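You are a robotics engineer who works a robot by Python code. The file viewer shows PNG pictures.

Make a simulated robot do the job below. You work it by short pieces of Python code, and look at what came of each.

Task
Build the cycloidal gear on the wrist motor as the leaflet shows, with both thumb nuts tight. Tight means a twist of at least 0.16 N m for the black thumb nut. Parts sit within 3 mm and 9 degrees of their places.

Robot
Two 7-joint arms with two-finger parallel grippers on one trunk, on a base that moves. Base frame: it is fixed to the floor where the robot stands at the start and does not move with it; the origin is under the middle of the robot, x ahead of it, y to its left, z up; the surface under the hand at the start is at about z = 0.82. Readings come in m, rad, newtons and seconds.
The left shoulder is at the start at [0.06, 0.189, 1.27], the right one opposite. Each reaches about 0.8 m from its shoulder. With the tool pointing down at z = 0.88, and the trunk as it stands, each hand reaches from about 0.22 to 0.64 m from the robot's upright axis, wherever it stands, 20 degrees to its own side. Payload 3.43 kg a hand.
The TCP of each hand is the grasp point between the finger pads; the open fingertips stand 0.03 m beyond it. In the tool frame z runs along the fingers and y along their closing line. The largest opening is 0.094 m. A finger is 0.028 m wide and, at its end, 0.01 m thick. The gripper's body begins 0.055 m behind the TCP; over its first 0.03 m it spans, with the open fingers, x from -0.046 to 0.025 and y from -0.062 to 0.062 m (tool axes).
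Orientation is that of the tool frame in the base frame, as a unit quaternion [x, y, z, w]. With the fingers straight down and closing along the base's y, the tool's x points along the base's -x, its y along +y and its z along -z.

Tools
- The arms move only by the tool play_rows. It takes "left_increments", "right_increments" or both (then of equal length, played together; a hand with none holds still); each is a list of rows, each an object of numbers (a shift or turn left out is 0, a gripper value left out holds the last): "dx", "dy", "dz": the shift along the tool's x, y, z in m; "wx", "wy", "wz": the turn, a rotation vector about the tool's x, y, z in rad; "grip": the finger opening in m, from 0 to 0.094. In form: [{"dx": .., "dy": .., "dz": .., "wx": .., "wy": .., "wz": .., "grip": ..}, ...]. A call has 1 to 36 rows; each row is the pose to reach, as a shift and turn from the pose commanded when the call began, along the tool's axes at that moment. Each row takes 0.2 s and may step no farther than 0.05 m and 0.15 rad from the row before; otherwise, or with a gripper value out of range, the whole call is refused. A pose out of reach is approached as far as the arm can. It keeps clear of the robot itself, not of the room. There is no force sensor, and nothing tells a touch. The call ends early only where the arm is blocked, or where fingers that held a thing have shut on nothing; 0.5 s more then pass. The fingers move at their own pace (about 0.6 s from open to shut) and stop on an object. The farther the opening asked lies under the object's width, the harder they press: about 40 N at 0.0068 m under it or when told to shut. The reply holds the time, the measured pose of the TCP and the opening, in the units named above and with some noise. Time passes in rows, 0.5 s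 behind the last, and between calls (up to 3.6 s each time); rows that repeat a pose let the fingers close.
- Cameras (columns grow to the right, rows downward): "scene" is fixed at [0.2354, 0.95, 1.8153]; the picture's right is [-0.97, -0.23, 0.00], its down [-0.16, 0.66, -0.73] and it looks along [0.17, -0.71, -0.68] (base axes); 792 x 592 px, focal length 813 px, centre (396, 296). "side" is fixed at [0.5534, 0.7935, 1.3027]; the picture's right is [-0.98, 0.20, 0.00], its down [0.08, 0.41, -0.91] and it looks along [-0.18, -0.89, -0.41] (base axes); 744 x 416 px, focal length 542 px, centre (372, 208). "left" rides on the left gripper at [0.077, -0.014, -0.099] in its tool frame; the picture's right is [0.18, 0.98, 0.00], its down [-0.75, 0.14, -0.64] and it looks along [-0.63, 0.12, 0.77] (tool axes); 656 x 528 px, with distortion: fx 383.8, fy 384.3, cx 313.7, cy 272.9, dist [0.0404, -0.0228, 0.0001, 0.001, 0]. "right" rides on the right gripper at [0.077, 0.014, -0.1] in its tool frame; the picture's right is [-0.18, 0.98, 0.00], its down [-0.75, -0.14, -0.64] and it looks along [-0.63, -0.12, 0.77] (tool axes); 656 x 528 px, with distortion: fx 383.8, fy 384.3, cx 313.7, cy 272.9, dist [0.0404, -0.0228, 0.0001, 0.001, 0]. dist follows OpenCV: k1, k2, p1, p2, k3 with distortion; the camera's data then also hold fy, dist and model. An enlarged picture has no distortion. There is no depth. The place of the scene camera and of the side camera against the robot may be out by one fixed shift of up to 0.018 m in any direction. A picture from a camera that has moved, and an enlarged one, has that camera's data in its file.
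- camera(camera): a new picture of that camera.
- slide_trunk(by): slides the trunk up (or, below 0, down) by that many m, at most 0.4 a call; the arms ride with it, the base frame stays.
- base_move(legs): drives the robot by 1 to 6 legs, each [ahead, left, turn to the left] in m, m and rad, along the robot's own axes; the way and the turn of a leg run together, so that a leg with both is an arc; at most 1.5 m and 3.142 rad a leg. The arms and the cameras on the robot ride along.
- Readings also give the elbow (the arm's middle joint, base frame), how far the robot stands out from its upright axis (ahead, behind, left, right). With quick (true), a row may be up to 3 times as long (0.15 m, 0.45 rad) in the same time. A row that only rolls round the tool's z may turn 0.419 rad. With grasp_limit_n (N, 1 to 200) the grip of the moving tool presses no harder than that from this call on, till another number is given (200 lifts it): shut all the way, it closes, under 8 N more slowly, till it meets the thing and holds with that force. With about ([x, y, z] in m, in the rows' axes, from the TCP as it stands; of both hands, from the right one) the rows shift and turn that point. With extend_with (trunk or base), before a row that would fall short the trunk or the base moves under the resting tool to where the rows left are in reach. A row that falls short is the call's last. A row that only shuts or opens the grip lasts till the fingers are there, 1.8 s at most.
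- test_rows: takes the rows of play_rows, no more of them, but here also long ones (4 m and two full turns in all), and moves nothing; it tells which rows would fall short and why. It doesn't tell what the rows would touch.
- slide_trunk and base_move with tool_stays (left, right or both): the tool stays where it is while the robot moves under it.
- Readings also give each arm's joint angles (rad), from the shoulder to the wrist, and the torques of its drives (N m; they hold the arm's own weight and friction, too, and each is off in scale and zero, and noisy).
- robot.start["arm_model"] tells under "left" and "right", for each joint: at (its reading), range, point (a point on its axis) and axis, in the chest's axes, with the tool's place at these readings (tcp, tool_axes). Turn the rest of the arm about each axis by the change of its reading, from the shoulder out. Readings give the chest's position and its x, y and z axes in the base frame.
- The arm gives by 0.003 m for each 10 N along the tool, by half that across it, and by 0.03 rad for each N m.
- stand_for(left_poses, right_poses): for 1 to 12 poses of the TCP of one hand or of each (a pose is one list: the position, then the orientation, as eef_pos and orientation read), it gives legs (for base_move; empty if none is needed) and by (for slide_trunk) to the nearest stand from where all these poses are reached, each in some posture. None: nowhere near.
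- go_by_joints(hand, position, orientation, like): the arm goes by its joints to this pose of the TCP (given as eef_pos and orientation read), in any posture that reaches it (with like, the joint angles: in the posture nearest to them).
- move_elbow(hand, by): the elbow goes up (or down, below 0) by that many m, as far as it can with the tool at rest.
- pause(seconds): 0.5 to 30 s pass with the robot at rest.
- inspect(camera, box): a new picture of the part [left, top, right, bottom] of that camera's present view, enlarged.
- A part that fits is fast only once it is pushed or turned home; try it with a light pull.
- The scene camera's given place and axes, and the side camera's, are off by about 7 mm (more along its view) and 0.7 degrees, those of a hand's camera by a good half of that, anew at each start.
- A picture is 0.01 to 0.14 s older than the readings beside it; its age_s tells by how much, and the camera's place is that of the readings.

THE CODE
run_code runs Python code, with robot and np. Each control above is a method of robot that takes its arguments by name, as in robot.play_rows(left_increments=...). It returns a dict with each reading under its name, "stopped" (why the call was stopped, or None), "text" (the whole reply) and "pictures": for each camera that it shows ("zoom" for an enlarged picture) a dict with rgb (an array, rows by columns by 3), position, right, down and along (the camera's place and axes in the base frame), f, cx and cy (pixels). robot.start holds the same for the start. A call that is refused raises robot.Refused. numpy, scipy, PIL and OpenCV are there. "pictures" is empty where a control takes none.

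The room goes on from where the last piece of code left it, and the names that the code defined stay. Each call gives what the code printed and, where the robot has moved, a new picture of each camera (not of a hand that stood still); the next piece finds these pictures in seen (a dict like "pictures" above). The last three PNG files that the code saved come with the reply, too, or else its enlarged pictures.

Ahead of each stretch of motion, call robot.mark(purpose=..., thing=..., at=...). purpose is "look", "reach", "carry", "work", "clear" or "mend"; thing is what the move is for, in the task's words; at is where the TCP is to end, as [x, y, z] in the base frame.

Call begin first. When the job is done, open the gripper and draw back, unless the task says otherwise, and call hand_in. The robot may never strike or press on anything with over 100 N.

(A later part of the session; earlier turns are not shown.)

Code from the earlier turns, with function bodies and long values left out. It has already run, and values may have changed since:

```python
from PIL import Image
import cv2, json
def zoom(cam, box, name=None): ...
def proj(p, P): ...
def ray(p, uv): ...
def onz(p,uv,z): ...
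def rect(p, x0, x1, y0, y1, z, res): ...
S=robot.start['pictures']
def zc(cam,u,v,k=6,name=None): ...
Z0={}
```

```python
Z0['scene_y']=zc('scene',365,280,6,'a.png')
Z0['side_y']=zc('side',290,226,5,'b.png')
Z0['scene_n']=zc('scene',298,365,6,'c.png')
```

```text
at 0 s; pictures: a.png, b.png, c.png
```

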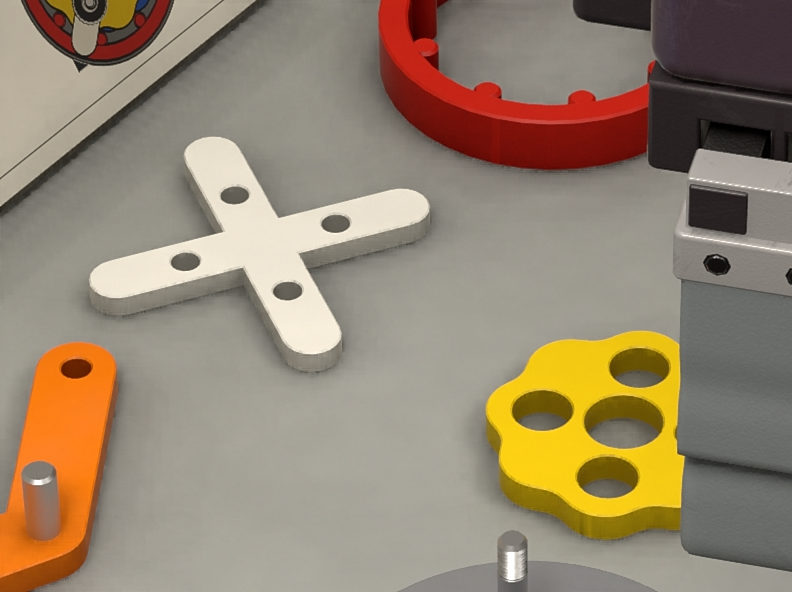

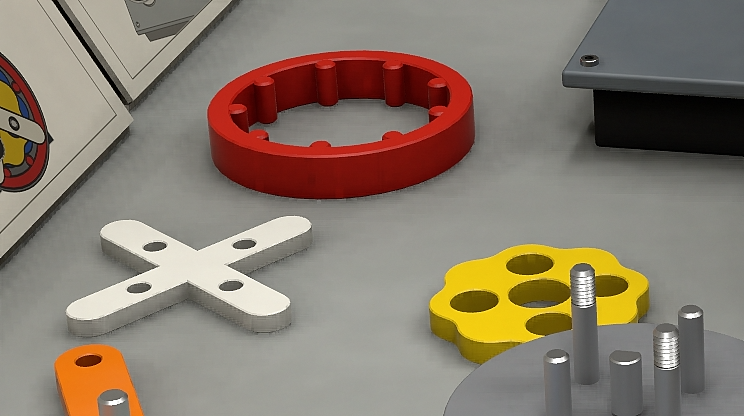

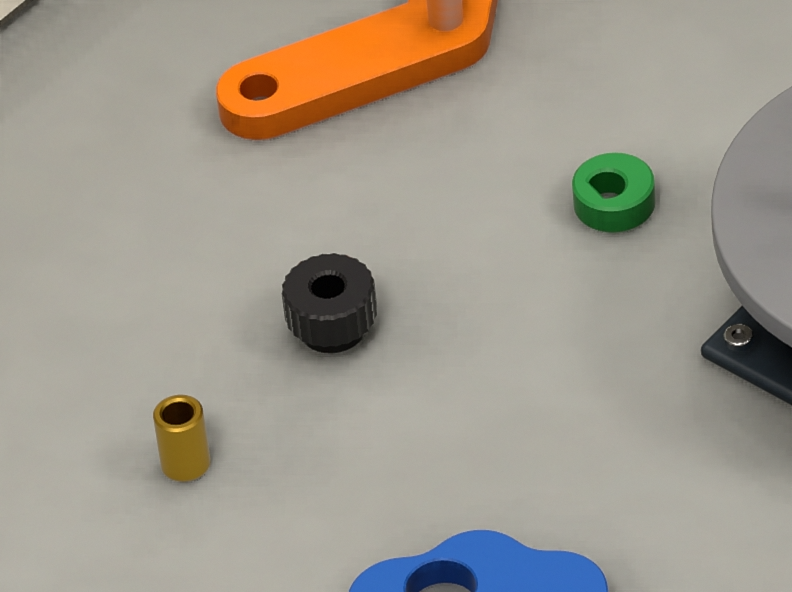

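```python
Z0['side_n']=zc('side',250,315,5.5,'a.png')
Z0['left_n']=zc('left',210,240,6,'b.png')
Z0['right_r']=zc('right',225,215,5.5,'c.png')
```

```text
at 0 s; pictures: a.png, b.png, c.png
```

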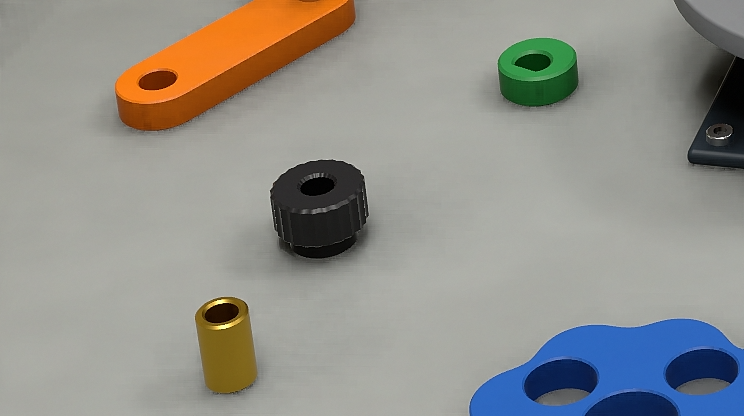

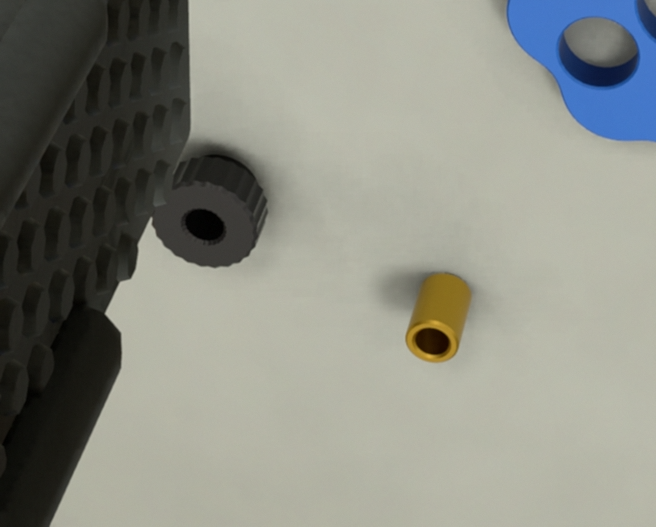

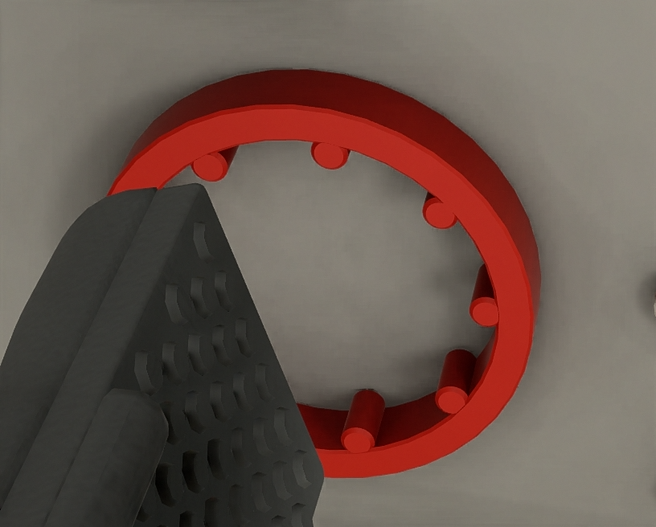

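```python
from scipy.optimize import least_squares
from scipy.spatial.transform import Rotation as Rot
np.set_printoptions(precision=4,suppress=True,linewidth=160)
obs={
'S1':{'scene_m':(488,175),'side_m':(433,82),'left_m':(229,236),'right_m':(332.5,271)},
'S2':{'scene_m':(303,196),'side_m':(299,126),'left_m':(338.5,445),'right_m':(399.5,441)},
'T1':{'scene_m':(411.5,217),'side_m':(408,101),'left_m':(369,342.5),'right_m':(495,320)},
'T2':{'scene_m':(380,89),'side_m':(325,40),'left_m':(167,389)},
'B1':{'scene_b':(667.5,192),'side_b':(610.5,52),'left_b':(216.5,67.5),'right_b':(385.5,61)},
'B2':{'scene_b':(546.5,244),'side_b':(536.5,114),'left_b':(286,170),'right_b':(451,141)},
'B3':{'scene_b':(391.5,452),'side_b':(508.5,298),'left_b':(503,275)},
'B4':{'scene_n':(178,412),'side_n':(222,312),'left_n':(432,341)},
'bc':{'scene_b':(224.5,223),'side_b':(234.5,198),'left_b':(270,401),'right_b':(370.5,400)},
'bA':{'scene_b':(188.5,155),'side_b':(171.5,162),'left_b':(209,432),'right_b':(296,455)},
'bB':{'scene_b':(314.5,190),'side_b':(300,152.5),'left_b':(229.5,342),'right_b':(332,352.5)},
'bC':{'scene_b':(261,293),'side_b':(299,237),'left_b':(333,369.5),'right_b':(449,342.5)},
'bD':{'scene_b':(133,257),'side_b':(166,247),'left_b':(308.5,457),'right_b':(407,446.5)},
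'yc':{'right_y':(373,137.5),'scene_y':(623.5,421.5),'side_y':(539.5,293)},
'yB':{'right_y':(437,124.5),'scene_y':(607.5,477)},
'yC':{'right_y':(384,197.5),'scene_y':(542.5,410.5),'side_y':(474,301)},
'yD':{'right_y':(310,151.5),'scene_y':(639,367.5),'side_y':(529.5,264)},
'x1':{'right_y':(252,395),'scene_y':(335.5,223.5),'side_y':(244,244)},
'x2':{'right_y':(330.5,394),'scene_y':(287.5,290.5),'side_y':(231,285.5)},
'x3':{'right_y':(255,458),'scene_y':(234.5,195),'side_y':(154,246.5)},
'x4':{'right_y':(330,457),'scene_y':(185,261.5),'side_y':(139,288)},
'lev':{'right_y':(458.5,470),'scene_y':(76,368),'side_y':(88,360)},
'nut':{'scene_n':(328,285),'side_n':(317.5,183.5),'left_n':(204.5,224.5)},
'green':{'scene_n':(613.5,180),'side_n':(537.5,57.5)},
'orange':{'right_o':(330.5,253),'scene_f':(615,511),'side_m':(632.5,27)},
'S2b':{'scene_m':(305,272),'side_m':(302,205)},
'T1b':{'scene_m':(412,327),'side_m':(411.5,214.5)},
'S1b':{'scene_m':(487,251),'side_m':(435.5,159)},
}
def adj(p,c):
    q=dict(p); R=np.stack([p['right'],p['down'],p['along']],1)
    U,_,Vt=np.linalg.svd(R); R=U@Vt
    q['position']=p['position']+R@c[:3]
    R2=R@Rot.from_rotvec(c[3:6]).as_matrix()
    q['right'],q['down'],q['along']=R2.T
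    return q
def tri(pl):
    A=np.zeros((3,3));b=np.zeros(3)
    for p,uv in pl:
        d=ray(p,uv);M=np.eye(3)-np.outer(d,d);A+=M;b+=M@p['position']
    return np.linalg.solve(A,b)
cams=['scene','side','left','right']; names=list(obs)
X0=np.array([tri([(Z0[k],uv) for k,uv in obs[n].items()]) for n in names])
def res(x):
    C=x[:24].reshape(4,6);X=x[24:].reshape(-1,3);r=[]
    A={k:adj(p,C[cams.index(k.split('_')[0])]) for k,p in Z0.items()}
    for n,P in zip(names,X):
        for k,uv in obs[n].items(): r+=list((proj(A[k],P)-uv)/0.8)
    for i in range(4):
        r+=list(C[i,:3]/(0.012 if i<2 else 0.0025))+list(C[i,3:]/(0.009 if i<2 else 0.0045))
    return np.array(r)
s=least_squares(res,np.r_[np.zeros(24),X0.ravel()])
C0=s.x[:24].reshape(4,6);print(C0, np.sqrt(np.mean(s.fun[:-24]**2)))
PT=dict(zip(names,s.x[24:].reshape(-1,3)))
for n in names: print(n,PT[n])
print(np.linalg.norm(PT['S1']-PT['S2']),np.linalg.norm(PT['T1']-PT['T2']))
for i in range(5):
    r=robot.camera(camera='left'); print({k:v for k,v in r.items() if k not in('pictures','text')}, r['pictures']['left']['position'],r['pictures']['left']['along'])
```

```text
[[ 0.0054  0.0071  0.0155  0.0069  0.0081 -0.0018]
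 [ 0.0099  0.0027  0.0037 -0.0031 -0.0012  0.0084]
 [ 0.0022  0.0021  0.0014 -0.0016  0.0059 -0.0027]
 [-0.0025 -0.0004 -0.0011  0.0022 -0.0024  0.0031]] 0.3765763883817164
S1 [0.4235 0.0557 0.8908]
S2 [0.4684 0.0751 0.8911]
T1 [0.4364 0.0879 0.9033]
T2 [0.4557 0.0429 0.9029]
B1 [0.4201 0.1827 0.834 ]
B2 [0.4455 0.2058 0.8341]
B3 [0.4653 0.2758 0.8345]
B4 [0.6261 0.1595 0.8338]
bc [0.5288 0.2101 0.8232]
bA [0.5445 0.1911 0.8231]
bB [0.5098 0.1945 0.8231]
bC [0.5133 0.2291 0.8232]
bD [0.5479 0.2257 0.8231]
yc [ 0.4559 -0.0951  0.8213]
yB [ 0.4552 -0.0705  0.8215]
yC [ 0.4806 -0.0944  0.8211]
yD [ 0.4568 -0.1197  0.8211]
x1 [ 0.5636 -0.165   0.8187]
x2 [ 0.5694 -0.1308  0.819 ]
x3 [ 0.598  -0.171   0.8185]
x4 [ 0.6037 -0.1368  0.8187]
lev [ 0.6205 -0.0797  0.8212]
nut [0.6037 0.1046 0.8311]
green [0.5428 0.0405 0.8221]
orange [ 0.3204 -0.0974  0.8206]
S2b [0.4685 0.0751 0.8628]
T1b [0.4362 0.0879 0.8628]
S1b [0.4232 0.0565 0.863 ]
0.0489469304775192 0.0490133783906266
{'stopped': None, 'taken': ''} [0.267  0.2148 1.2847] [ 0.6299  0.1184 -0.7676]
{'stopped': None, 'taken': ''} [0.267  0.2148 1.2847] [ 0.6299  0.1184 -0.7676]
{'stopped': None, 'taken': ''} [0.267  0.2148 1.2847] [ 0.6299  0.1184 -0.7676]
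{'stopped': None, 'taken': ''} [0.267  0.2148 1.2847] [ 0.6299  0.1184 -0.7676]
{'stopped': None, 'taken': ''} [0.267  0.2148 1.2847] [ 0.6299  0.1184 -0.7676]
at 0 s; pictures: none, as the robot has not moved
```

```python
def A0(k): return adj(Z0[k],C0[cams.index(k.split('_')[0])])
def rectc(p,c,half,res=None,n=500):
    res=2*half/n
    return rect(p,c[0]-half+1e-9,c[0]+half,c[1]-half+1e-9,c[1]+half,c[2],res)[:n,:n]
Z0['scene_g']=zc('scene',334,347,12); Z0['side_g']=zc('side',280,290,12)
Z0['left_bl']=zc('left',270,194,6); Z0['right_ye']=zc('right',339,152,6)
Z0['left_sh']=zc('left',137,128,8); Z0['right_sh']=zc('right',490,140,8)
Mc=(PT['S1']+PT['S2']+PT['T1']+PT['T2'])/4; Mc[2]=0.8628
a=np.hstack([rectc(A0('left_bl'),PT['bc'],0.05),rectc(A0('right_ye'),PT['yc'],0.05)])
Image.fromarray(a).save('a.png')
sh=Mc+[0,0,0.018]
a=np.vstack([np.hstack([rectc(A0('right_o'),PT['orange'],0.015,n=400),rectc(A0('scene_g'),PT['green'],0.015,n=400),rectc(A0('side_g'),PT['green'],0.015,n=400)]),
np.hstack([rectc(A0('left_sh'),sh,0.015,n=400),rectc(A0('right_sh'),sh,0.015,n=400),rectc(A0('side_m'),sh,0.015,n=400)])])
Image.fromarray(a).save('b.png')
rc=onz(A0('side_y'),(340,102),0.831);print(rc)
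a=np.hstack([rectc(A0('right_r'),rc,0.07),rectc(A0('side_y'),rc,0.07)])
Image.fromarray(a).save('c.png')
```

```text
[ 0.5199 -0.2659  0.831 ]
at 0 s; pictures: a.png, b.png, c.png
```

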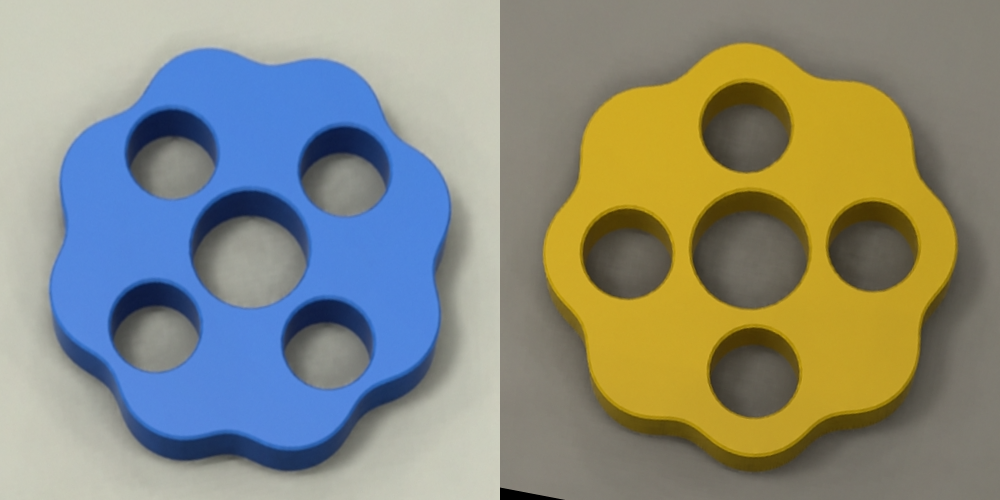

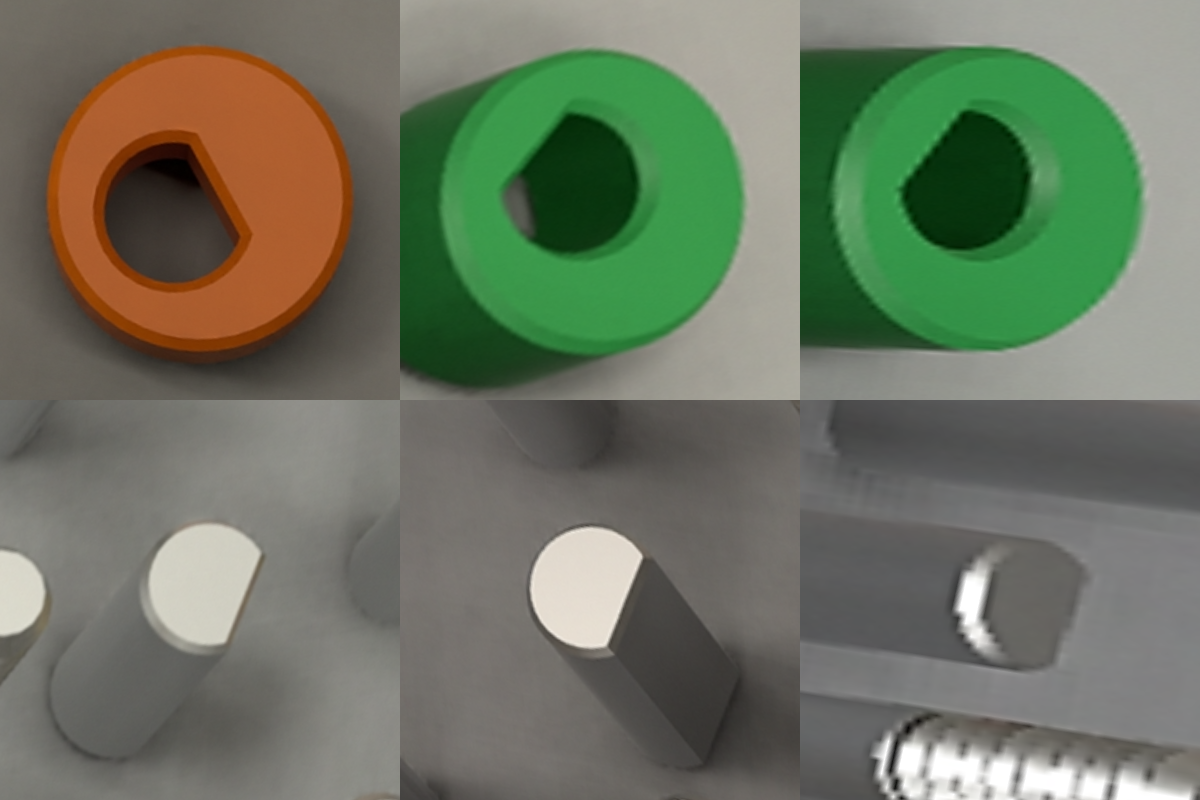

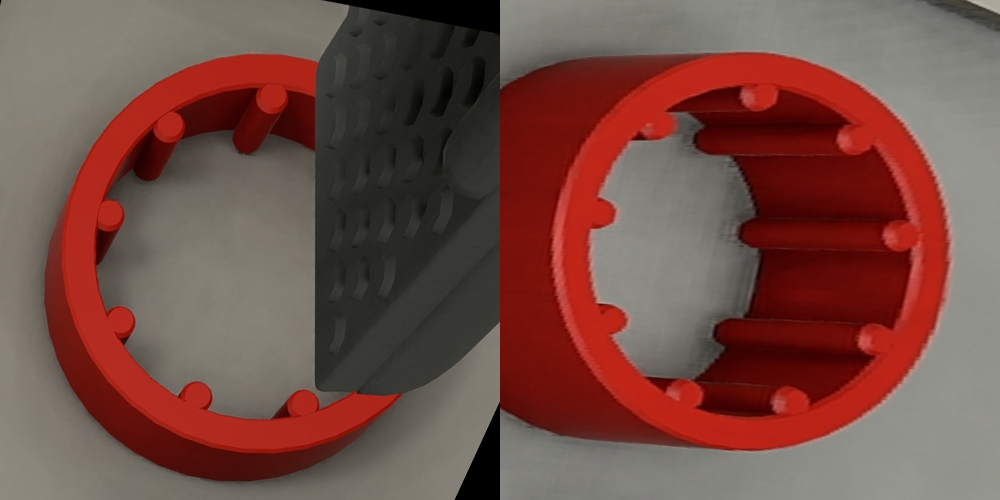

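```python
Z0['right_fl']=zoom('right',[60,180,270,360]);Z0['right_fr']=zoom('right',[400,135,630,320])
Z0['left_fl']=zoom('left',[10,135,240,320]);Z0['left_fr']=zoom('left',[370,180,600,365])
def rectplane(p,o,ex,ey,nx,ny,res):
    I,J=np.meshgrid(np.arange(nx)+0.5,np.arange(ny)+0.5)
    P=o+I[...,None]*res*np.array(ex)+J[...,None]*res*np.array(ey)
    uv=proj(p,P).astype(np.float32)
    return cv2.remap(np.ascontiguousarray(p['rgb']),uv[...,0]-0.5,uv[...,1]-0.5,cv2.INTER_LINEAR)
Image.fromarray(np.vstack([np.hstack([Z0['right_fl']['rgb'],Z0['right_fr']['rgb']]),np.hstack([Z0['left_fl']['rgb'],Z0['left_fr']['rgb']])])).point(lambda v:min(255,v*2)).save('a.png')
Z0['side_f2']=zc('side',450,85,6,'b.png')
print(robot.start['text'])
```

```text
t: 0.0
left_eef_pos: [0.3437, 0.2297, 1.1855]
left_orientation: [0.001, 1.0, 0.0, -0.001]
left_gripper_width: 0.094
left_joint angles: [0.145, 0.007, 0.284, 2.121, 0.0, 0.728, -0.145]
left_joint torques: [0.02, -4.63, -5.87, -3.17, 0.02, -0.04, 0.03]
left_elbow: [0.138, 0.199, 1.5704]
right_eef_pos: [0.337, -0.0994, 1.1891]
right_orientation: [0.0, 1.0, 0.0, 0.0]
right_gripper_width: 0.0939
right_joint angles: [-0.314, 0.04, 0.227, 2.14, 0.0, 0.735, 0.314]
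right_joint torques: [0.39, -5.24, -6.05, -4.2, 0.01, 0.0, -0.08]
right_elbow: [0.1364, -0.1626, 1.5734]
trunk travel left (down, up): [-0.842, 0.148]
robot x, y, heading: [-0.0018, -0.0032, 0.0]
stands out: [0.391, 0.23, 0.292, 0.271]
chest position: [0.0016, 0.0, 1.2675]
chest axes: [[1.0, 0.0, -0.0008], [0.0, 1.0, -0.0003], [0.0008, 0.0003, 1.0]]
at 0 s; pictures: a.png, b.png
```

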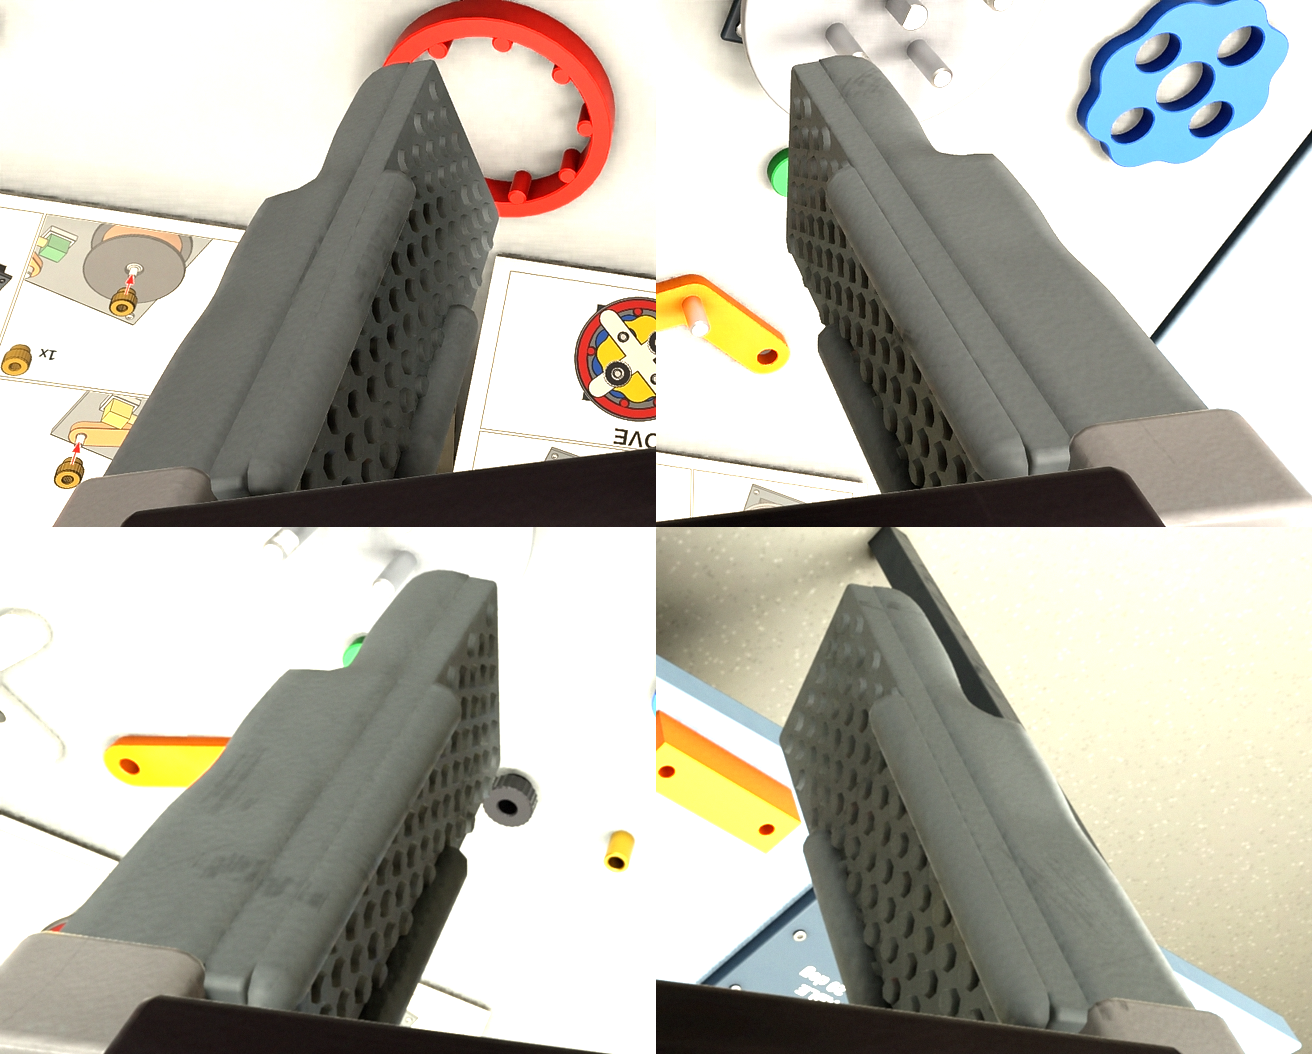

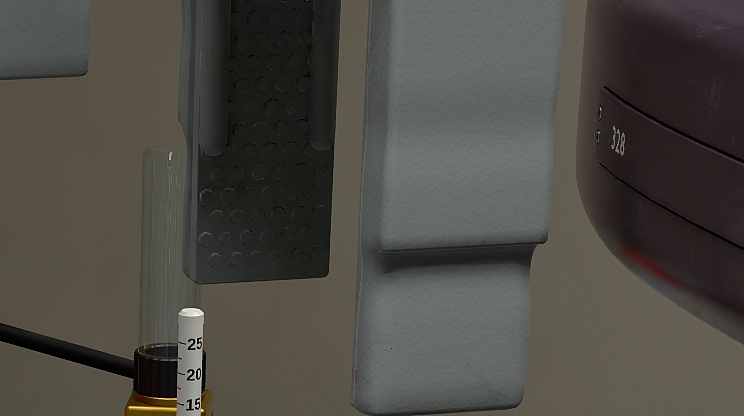

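```python
def camT(p):
    R=np.stack([p['right'],p['down'],p['along']],1);U,_,Vt=np.linalg.svd(R)
    T=np.eye(4);T[:3,:3]=U@Vt;T[:3,3]=p['position'];return T
def poseT(pos,q):
    T=np.eye(4);T[:3,:3]=Rot.from_quat(q).as_matrix();T[:3,3]=pos;return T
AM=robot.start['arm_model']
def fk(h,q,r):
    m=AM[h];T=np.eye(4)
    for i in range(7):
        a=np.array(m['axis'][i]);a=a/np.linalg.norm(a);p=np.array(m['point'][i])
        R=Rot.from_rotvec(a*(q[i]-m['at'][i])).as_matrix();E=np.eye(4);E[:3,:3]=R;E[:3,3]=p-R@p;T=T@E
    M=np.eye(4);M[:3,:3]=np.array(m['tool_axes']).T;M[:3,3]=m['tcp']
    C=np.eye(4);C[:3,:3]=np.array(r['chest axes']).T;C[:3,3]=r['chest position']
    return C@T@M
XN={}
for h in ['left','right']:
    T=fk(h,AM[h]['at'],robot.start);print(h,T[:3,3],robot.start[h+'_eef_pos'])
    XN[h]=np.linalg.inv(T)@camT(S[h]);print(XN[h])
fc={'right_fl':[(432,61),(498,215),(-1)],'right_fr':[(136,67),(131,250),1],'left_fl':[(496,56),(499,236),-1],'left_fr':[(192,58),(124,211),1]}
for k,(a,b,sg) in fc.items():
    h=k.split('_')[0];T=camT(S[h])@np.linalg.inv(XN[h]);Ti=np.linalg.inv(T)
    for pp in (Z0[k],A0(k)):
        o=Ti[:3,:3]@pp['position']+Ti[:3,3];out=[]
        for uv in (a,b):
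            d=Ti[:3,:3]@ray(pp,uv);out.append(o+d*(0.03-o[2])/d[2])
        print(k,out)
import inspect as _i
print([m for m in dir(robot) if not m.startswith('_')])
```

```text
left [0.3435 0.2295 1.185 ] [0.3437, 0.2297, 1.1855]
[[ 0.1845 -0.7544 -0.6299  0.0765]
 [ 0.9828  0.1416  0.1183 -0.0147]
 [-0.     -0.6409  0.7676 -0.0997]
 [ 0.      0.      0.      1.    ]]
right [ 0.3351 -0.1001  1.1881] [0.337, -0.0994, 1.1891]
[[-0.1837 -0.7532 -0.6316  0.0767]
 [ 0.983  -0.1401 -0.1189  0.0139]
 [ 0.001  -0.6427  0.7661 -0.1013]
 [ 0.      0.      0.      1.    ]]
right_fl [array([ 0.0119, -0.0423,  0.03  ]), array([-0.0139, -0.0421,  0.03  ])]
right_fl [array([ 0.0137, -0.0449,  0.03  ]), array([-0.0121, -0.0448,  0.03  ])]
right_fr [array([0.0119, 0.0494, 0.03  ]), array([-0.0154,  0.0496,  0.03  ])]
right_fr [array([0.0133, 0.0471, 0.03  ]), array([-0.0141,  0.0471,  0.03  ])]
left_fl [array([ 0.0145, -0.0486,  0.03  ]), array([-0.0116, -0.0489,  0.03  ])]
left_fl [array([ 0.012 , -0.0453,  0.03  ]), array([-0.0142, -0.0454,  0.03  ])]
left_fr [array([0.0138, 0.0441, 0.03  ]), array([-0.0121,  0.044 ,  0.03  ])]
left_fr [array([0.0117, 0.0477, 0.03  ]), array([-0.0144,  0.0477,  0.03  ])]
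['Refused', 'start']
at 0 s; pictures: none, as the robot has not moved
```

```python
R0=np.diag([-1.,1,-1])
def Rz(a): return Rot.from_euler('z',a,degrees=True).as_matrix()
def RY(yaw,tilt=0,roll=0): return Rz(yaw)@R0@Rot.from_euler('y',tilt,degrees=True).as_matrix()@Rot.from_euler('x',roll,degrees=True).as_matrix()
def TT(p,R):
    T=np.eye(4);T[:3,:3]=R;T[:3,3]=p;return T
CMD={'left':TT([0.3435,0.2295,1.185],R0),'right':TT([0.3352,-0.1001,1.189],R0)}
GR={'left':0.094,'right':0.094}
def rows_of(h,Ts,grips=None):
    Ti=np.linalg.inv(CMD[h]);out=[]
    for i,T in enumerate(Ts):
        D=Ti@T;w=Rot.from_matrix(D[:3,:3]).as_rotvec()
        r=dict(dx=D[0,3],dy=D[1,3],dz=D[2,3],wx=w[0],wy=w[1],wz=w[2]);r={k:float(v) for k,v in r.items()}
        if grips is not None and grips[i] is not None:r['grip']=float(grips[i])
        out.append(r)
    return out
def test(h,Ts):
    return robot.test_rows(**{h+'_increments':rows_of(h,Ts)})['text']
for h,p,y in [('left',[0.42,0.183,0.855],23),('left',[0.626,0.16,0.855],-45),('left',[0.626,0.16,0.93],-45),('left',[0.604,0.105,0.85],0),('left',[0.446,0.065,0.97],-45),
              ('right',[0.32,-0.097,0.848],0),('right',[0.446,0.065,0.97],0),('right',[0.584,-0.151,0.845],0),('right',[0.52,-0.266,0.85],0),('left',[0.32,-0.097,0.848],0),('left',[0.584,-0.151,0.845],0),('left',[0.5,-0.22,0.85],0)]:
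    print(h,p,test(h,[TT(p,RY(y))]))
```

```text
left [0.42, 0.183, 0.855] every row is in reach
left [0.626, 0.16, 0.855] left hand would fall short: row 1 (row 1: joint 6 at its end (1 is at the shoulder); short by 0.017 m and 0.035 rad; no clear posture reaches the last pose from here; it does with the base 0.1 m ahead and 0.0 to the left; it does with the tool turned by [0.0, -0.524, 0.0] rad about the base axes; with extend_with the robot looks for a place from which the rows are in reach)
left [0.626, 0.16, 0.93] every row is in reach
left [0.604, 0.105, 0.85] every row is in reach
left [0.446, 0.065, 0.97] every row is in reach
right [0.32, -0.097, 0.848] every row is in reach
right [0.446, 0.065, 0.97] every row is in reach
right [0.584, -0.151, 0.845] every row is in reach
right [0.52, -0.266, 0.85] every row is in reach
left [0.32, -0.097, 0.848] left hand would fall short: row 1 (row 1: the arm would meet the other arm; short by 0.137 m and 0.0 rad; no clear posture reaches the last pose from here; it does with the base 0.0 m ahead and -0.1 to the left; it does with the tool turned by [-0.262, 0.0, 0.0] rad about the base axes; with extend_with the robot looks for a place from which the rows are in reach)
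left [0.584, -0.151, 0.845] left hand would fall short: row 1 (row 1: joint 6 at its end (1 is at the shoulder); short by 0.089 m and 0.0 rad; no clear posture reaches the last pose from here; it does with the base 0.071 m ahead and -0.071 to the left and the trunk moved by -0.15; with extend_with the robot looks for a place from which the rows are in reach)
left [0.5, -0.22, 0.85] left hand would fall short: row 1 (row 1: the arm would meet the other arm; short by 0.206 m and 0.0 rad; no clear posture reaches the last pose from here; it does with the base 0.0 m ahead and -0.1 to the left and the trunk moved by -0.15; with extend_with the robot looks for a place from which the rows are in reach)
at 0 s; pictures: scene, side
```

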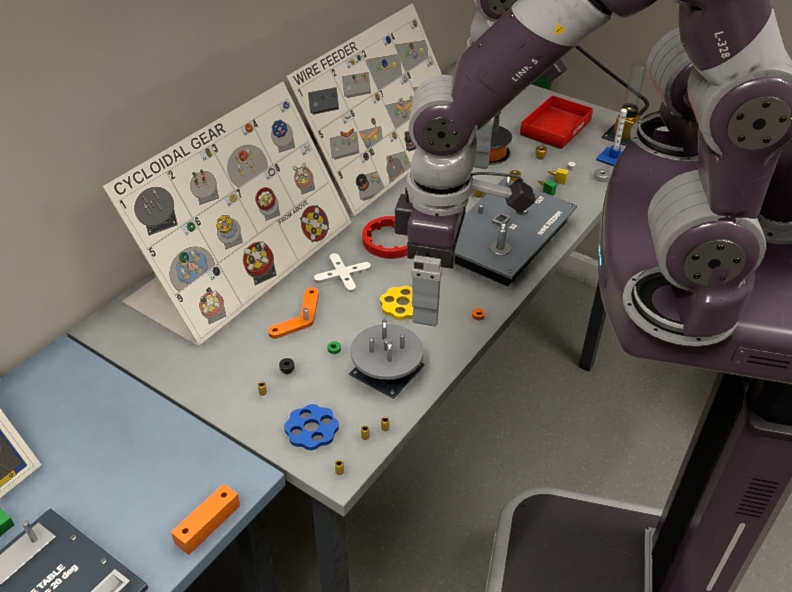

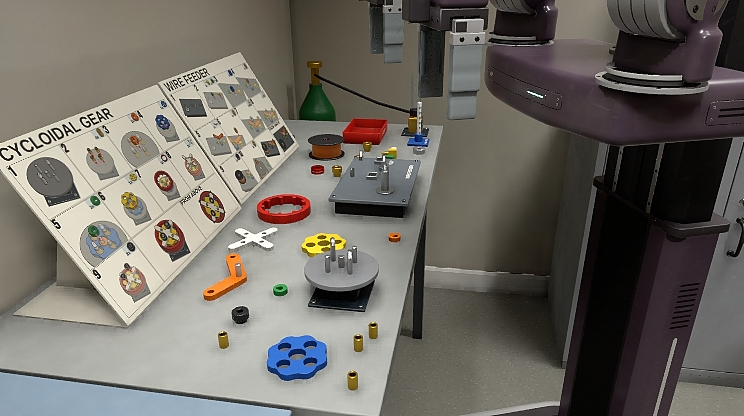

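```python
def ik(h,T,r,q0=None):
    m=AM[h];lo,hi=np.array(m['range']).T;q0=np.array(m['at'] if q0 is None else q0);mid=(lo+hi)/2
    def f(q):
        F=fk(h,q,r);return np.r_[(F[:3,3]-T[:3,3])*1000,Rot.from_matrix(F[:3,:3].T@T[:3,:3]).as_rotvec()*300,((q-mid)/(hi-lo)*2)**3*0.3]
    s=least_squares(f,np.clip(q0,lo+1e-3,hi-1e-3),bounds=(lo,hi));return s.x,np.linalg.norm(s.fun[:6])
for dz in (0,-0.08,-0.15):
    r={'chest axes':robot.start['chest axes'],'chest position':np.array(robot.start['chest position'])+[0,0,dz]}
    for h,p,y in [('left',[0.42,0.183,0.855],23),('left',[0.626,0.16,0.855],-45),('left',[0.446,0.065,0.98],-45),('left',[0.446,0.065,0.9],-45),('right',[0.32,-0.097,0.848],0),('right',[0.446,0.065,0.92],0),('right',[0.584,-0.151,0.845],0)]:
        print(dz,h,p,*ik(h,TT(p,RY(y)),r))
```

```text
0 left [0.42, 0.183, 0.855] [-0.0151  1.0929  0.3499  1.6172  0.0001  0.0816  0.4163] 1.3185227195619995e-05
0 left [0.626, 0.16, 0.855] [-0.0503  1.8364 -0.2149  0.5385 -0.      0.9599 -0.7352] 10.235482729115557
0 left [0.446, 0.065, 0.98] [-0.3099  0.8309  0.2219  1.7094  0.      0.3795 -0.4756] 9.706870432726997e-05
0 left [0.446, 0.065, 0.9] [-0.3099  1.0462  0.2526  1.5747  0.      0.2682 -0.4757] 5.334472816152069e-05
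0 right [0.32, -0.097, 0.848] [-0.3414  0.8556  0.7891  1.6256 -0.0002 -0.1286  0.3417] 1.4970456181586325e-06
0 right [0.446, 0.065, 0.92] [-0.5829  1.1212  0.1646  1.3714  0.0001  0.4844  0.5829] 0.0001869822926939236
0 right [0.584, -0.151, 0.845] [-0.0728  1.5829  0.0248  0.7894  0.      0.7446  0.0728] 0.0009053928408732135
-0.08 left [0.42, 0.183, 0.855] [-0.0151  0.8188  0.3917  1.7505  0.0001  0.1807  0.4164] 2.4795655967382384e-05
-0.08 left [0.626, 0.16, 0.855] [-0.0503  1.5782 -0.2145  0.8123 -0.      0.9599 -0.7352] 2.3472979454660794
-0.08 left [0.446, 0.065, 0.98] [-0.3099  0.651   0.159   1.7877  0.      0.5439 -0.4756] 0.000214366376047824
-0.08 left [0.446, 0.065, 0.9] [-0.3099  0.8309  0.2219  1.7094  0.      0.3795 -0.4756] 9.706879476296734e-05
-0.08 right [0.32, -0.097, 0.848] [-0.3414  0.5617  0.782   1.8217 -0.0013 -0.0237  0.3427] 1.748622757386428e-05
-0.08 right [0.446, 0.065, 0.92] [-0.5829  0.9283  0.1308  1.493   0.0001  0.5896  0.5829] 0.0002941096271208962
-0.08 right [0.584, -0.151, 0.845] [-0.0728  1.3143  0.0586  1.0239  0.      0.7449  0.0728] 0.0007014067261247913
-0.15 left [0.42, 0.183, 0.855] [-0.0151  0.6269  0.347   1.8578  0.      0.31    0.4164] 5.384502700752518e-05
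-0.15 left [0.626, 0.16, 0.855] [-0.0503  1.3707 -0.2149  1.0085 -0.      0.9599 -0.7352] 6.716788145325174
-0.15 left [0.446, 0.065, 0.98] [-0.3099  0.5274  0.0869  1.8042  0.      0.7232 -0.4756] 0.00045453436217780487
-0.15 left [0.446, 0.065, 0.9] [-0.3099  0.6712  0.1685  1.7811  0.      0.5208 -0.4756] 0.00019297849237771717
-0.15 right [0.32, -0.097, 0.848] [-0.3414  0.3593  0.6757  1.9925  0.0003  0.1142  0.3411] 7.140328808638536e-05
-0.15 right [0.446, 0.065, 0.92] [-0.5829  0.7883  0.0875  1.5427  0.      0.7231  0.5829] 0.0005019210628353757
-0.15 right [0.584, -0.151, 0.845] [-0.0728  1.1425  0.0462  1.1405  0.      0.8125  0.0728] 0.0008433248094654107
at 0 s; pictures: none, as the robot has not moved
```

```python
from scipy.spatial.transform import Slerp
LOG=[]
def mark(purpose,thing,at): robot.mark(purpose=purpose,thing=thing,at=[float(v) for v in at])
def path(T0,wps,v=0.22,w=0.65,acc=0.5,blend=0.02,vend=0.0,wroll=1.6):
    """smooth rows through waypoints; corners are rounded"""
    Ts=[T0]+list(wps);P=np.array([T[:3,3] for T in Ts]);Rs=Rot.from_matrix([T[:3,:3] for T in Ts])
    W=[np.zeros(3)]
    for i in range(len(Ts)-1):W.append(W[-1]+(Rs[i+1]*Rs[i].inv()).as_rotvec())
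    k=v/w
    L=np.array([max(np.linalg.norm(P[i+1]-P[i]),k*np.linalg.norm(W[i+1]-W[i]),1e-6) for i in range(len(Ts)-1)])
    s=np.r_[0,np.cumsum(L)];sl=Slerp(s,Rs);tot=s[-1]
    def pos(u):
        p=np.array([np.interp(u,s,P[:,j]) for j in range(3)])
        for i in range(1,len(Ts)-1):
            b=min(blend,L[i-1]/2,L[i]/2)
            if abs(u-s[i])<b:
                d0=(P[i]-P[i-1])/L[i-1];d1=(P[i+1]-P[i])/L[i]
                p=p+(d1-d0)*(b-abs(u-s[i]))**2/(4*b)
        return p
    u=np.linspace(0,tot,2001);um=(u[1:]+u[:-1])/2
    vv=np.minimum(v,np.minimum(np.sqrt(2*acc*um),np.sqrt(vend**2+2*acc*0.6*(tot-um))))
    t=np.r_[0,np.cumsum(np.diff(u)/vv)];n=max(1,int(np.ceil(t[-1]/0.2)))
    us=np.interp(np.arange(1,n+1)/n*t[-1],t,u);us[-1]=tot
    return [TT(pos(x),sl(min(x,tot)).as_matrix()) for x in us]
def play(h,Ts,grips=None,other=None,**kw):
    global last
    a={h+'_increments':rows_of(h,Ts,grips)}
    if other is not None:
        h2='right' if h=='left' else 'left';T2,g2=other;n=max(len(Ts),len(T2))
        g2=g2 or [None]*len(T2)
        a[h2+'_increments']=rows_of(h2,T2,g2)
        for k in a: a[k]=a[k]+[dict(a[k][-1])]*(n-len(a[k]))
    r=robot.play_rows(**a,**kw);last=r
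    CMD[h]=Ts[-1].copy()
    if other is not None: CMD[h2]=T2[-1].copy()
    LOG.append((h,CMD[h].copy(),{k:v for k,v in r.items() if k!='pictures'},{c:{k:v for k,v in p.items() if k!='rgb'} for c,p in r['pictures'].items()}))
    if r['stopped']: print('STOPPED',r['stopped'],r['text'])
    return r
def go(h,wps,grip=None,gat=0,kw={},**k):
    Ts=path(CMD[h],wps,**k);g=[None]*len(Ts)
    if grip is not None:
        for i in range(min(gat,len(Ts)-1),len(Ts)):g[i]=grip
    return play(h,Ts,g,**kw)
def tool(h,p=None):
    if p is None:p=robot.camera(camera=h)['pictures'][h]
    return camT(p)@np.linalg.inv(XN[h])
def stat(h):
    T=tool(h);print(h,'cmd',CMD[h][:3,3],'cam',T[:3,3],'read',last[h+'_eef_pos'],'dmm',(T[:3,3]-CMD[h][:3,3])*1000,'drot',Rot.from_matrix(T[:3,:3]@CMD[h][:3,:3].T).as_rotvec(),'grip',last[h+'_gripper_width'],'tq',last[h+'_joint torques'])
mark('reach','brass bushes',[0.3835,0.2295,1.185])
last=robot.base_move(legs=[[0.04,0,0]]);print(last['text'])
for h in CMD: print(tool(h))
```

```text
t: 1.4
left_eef_pos: [0.3857, 0.2315, 1.1846]
left_orientation: [0.0, 1.0, 0.0, -0.003]
left_gripper_width: 0.094
left_joint angles: [0.145, 0.009, 0.284, 2.119, 0.0, 0.731, -0.145]
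left_joint torques: [-0.04, -4.76, -6.09, -3.1, 0.02, 0.1, 0.02]
left_elbow: [0.1775, 0.2006, 1.5701]
right_eef_pos: [0.3781, -0.0984, 1.1888]
right_orientation: [-0.001, 1.0, 0.0, -0.002]
right_gripper_width: 0.0939
right_joint angles: [-0.314, 0.04, 0.227, 2.138, 0.0, 0.737, 0.314]
right_joint torques: [0.09, -5.44, -6.62, -4.12, -0.01, 0.12, -0.13]
right_elbow: [0.1793, -0.1638, 1.5722]
trunk travel left (down, up): [-0.842, 0.148]
robot x, y, heading: [0.0393, 0.0042, -0.002]
stands out: [0.395, 0.245, 0.292, 0.271]
chest position: [0.044, 0.001, 1.2684]
chest axes: [[1.0, 0.0, -0.0032], [0.0, 1.0, -0.0004], [0.0032, 0.0004, 1.0]]
[[-1.      0.0017 -0.0037  0.3853]
 [ 0.0017  1.     -0.0009  0.2297]
 [ 0.0037 -0.0009 -1.      1.1849]
 [ 0.      0.      0.      1.    ]]
[[-1.     -0.0003 -0.0049  0.377 ]
 [-0.0003  1.      0.0012 -0.0994]
 [ 0.0049  0.0012 -1.      1.1855]
 [ 0.      0.      0.      1.    ]]
at 1 s; pictures: scene, right, left, side
```

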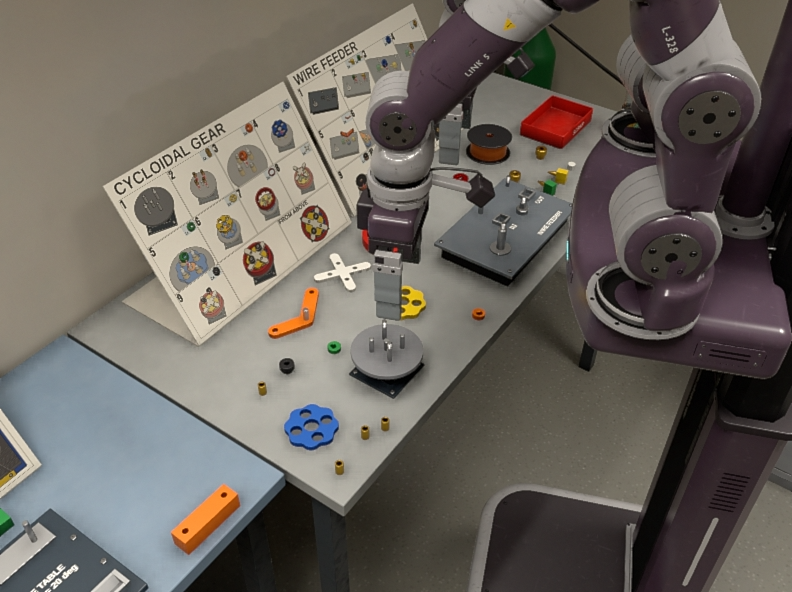

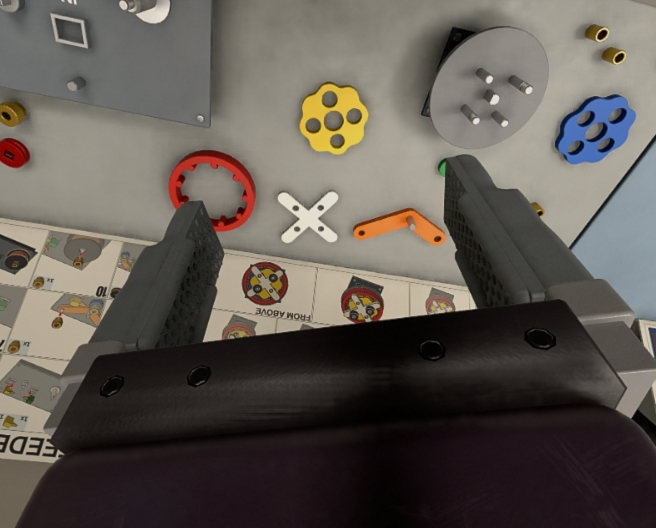

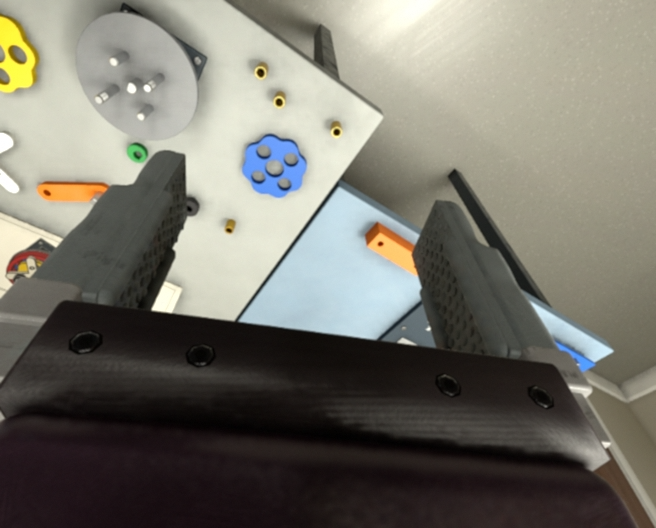

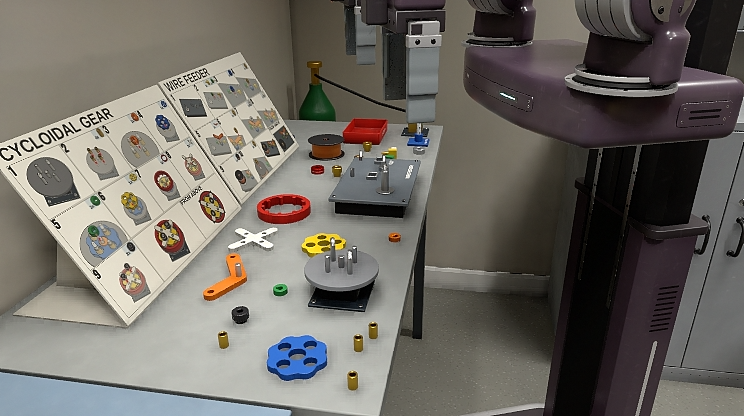

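```python
zoom('scene',[430,60,620,200],'a.png')
zoom('left',[340,250,656,400],'b.png')
zoom('scene',[420,170,600,320],'c.png')
```

```text
at 1 s; pictures: a.png, b.png, c.png
```

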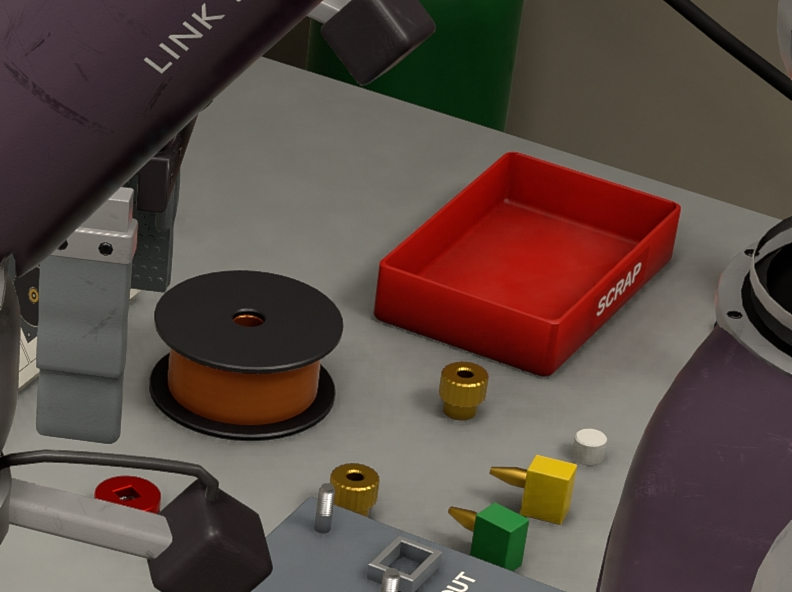

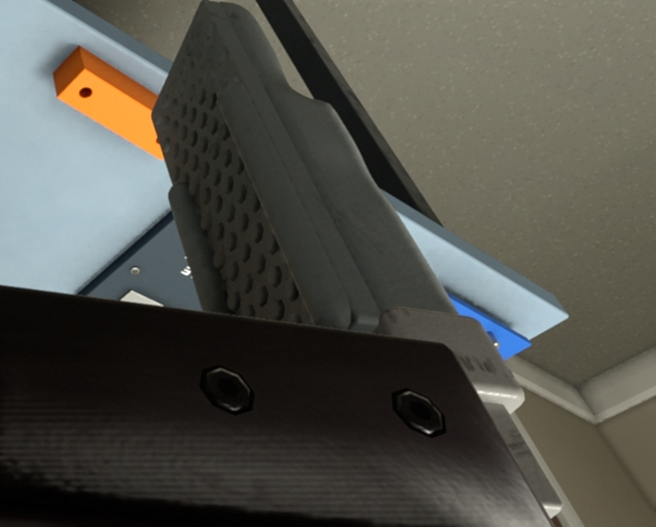

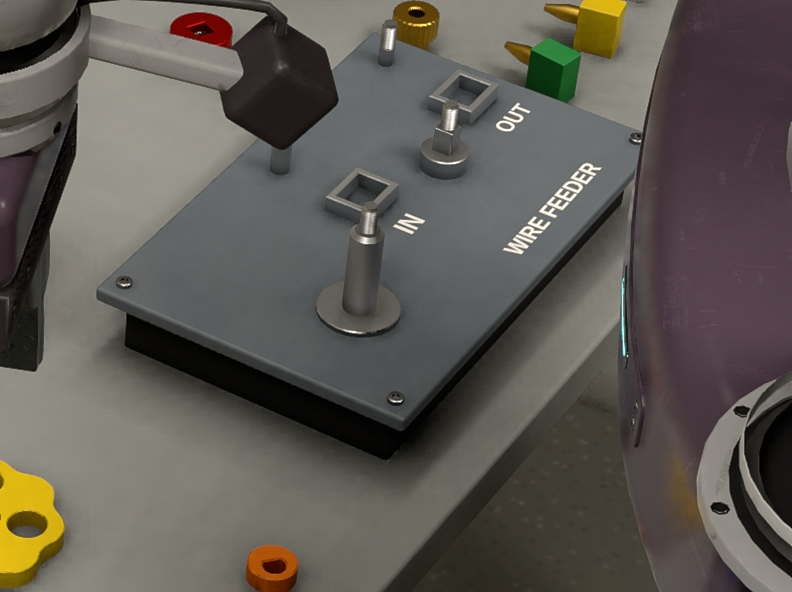

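```python
VIEWS={}
CC={'scene':C0[0],'side':C0[1],'left':C0[2].copy(),'right':C0[3].copy()}
def zat(cam,P,half,full=None,name=None):
    """enlarged picture round the world point P, half = half width in m"""
    if full is None: full=robot.camera(camera=cam)['pictures'][cam]
    a=adj(full,CC[cam]);u,v=proj(a,P);d=(np.array(P)-a['position'])@a['along']
    H,W=full['rgb'].shape[:2];hh=max(half/d*a['f'],H/14);ww=hh*W/H
    u=np.clip(u,ww,W-ww) if ww<W/2 else W/2;v=np.clip(v,hh,H-hh) if hh<H/2 else H/2
    return zoom(cam,[int(max(0,u-ww)),int(max(0,v-hh)),int(min(W,u+ww)),int(min(H,v+hh))],name)
def snap(name,h,items):
    full=robot.camera(camera=h)['pictures'][h]
    V={'h':h,'full':full,'z':{k:zat(h,P,half,full) for k,(P,half) in items.items()},'obs':{},'read':{k:v for k,v in last.items() if k!='pictures'},'cmd':CMD[h].copy() if h in CMD else None}
    VIEWS[name]=V;return V
Mt=Mc+[0,0,0.028]
for h in CMD: CMD[h][:3,3]+=[0.042,0.0008,0]
snap('L1','left',{'m':(Mt,0.05),'b':((PT['B1']+PT['B3'])/2,0.06),'bl':(PT['bc'],0.05),'g':(PT['green'],0.03),'B4':(PT['B4'],0.03)})
snap('R1','right',{'m':(Mt,0.05),'b':(PT['B1'],0.04),'bl':(PT['bc'],0.05),'y':(PT['yc'],0.05),'x':((PT['x1']+PT['x4'])/2,0.06),'r':(rc,0.065)})
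for k,p in VIEWS['L1']['z'].items(): print(k,p['position'],p['along'])
tgt=TT(PT['B1']+[0,0,0.03+0.035],RY(15))
mark('reach','brass bush',tgt[:3,3])
go('left',[tgt],grip=0.036)
stat('left')
```

```text
m [0.3091 0.2153 1.2849] [ 0.6273  0.1166 -0.77  ]
b [0.3091 0.2153 1.2849] [ 0.6273  0.1166 -0.77  ]
bl [0.3091 0.2153 1.2849] [ 0.6273  0.1166 -0.77  ]
g [0.3091 0.2153 1.2849] [ 0.6273  0.1166 -0.77  ]
B4 [0.3091 0.2153 1.2849] [ 0.6273  0.1166 -0.77  ]
left cmd [0.4201 0.1827 0.899 ] cam [0.4182 0.1794 0.9015] read [0.4167, 0.1801, 0.9019] dmm [-1.9339 -3.3388  2.5266] drot [-0.001   0.0012 -0.0044] grip 0.0358 tq [-0.09, -8.42, -5.9, -0.92, -0.01, -0.06, 0.03]
at 4 s; pictures: scene, left, side, 087_zoom.png, 088_zoom.png, 089_zoom.png
```

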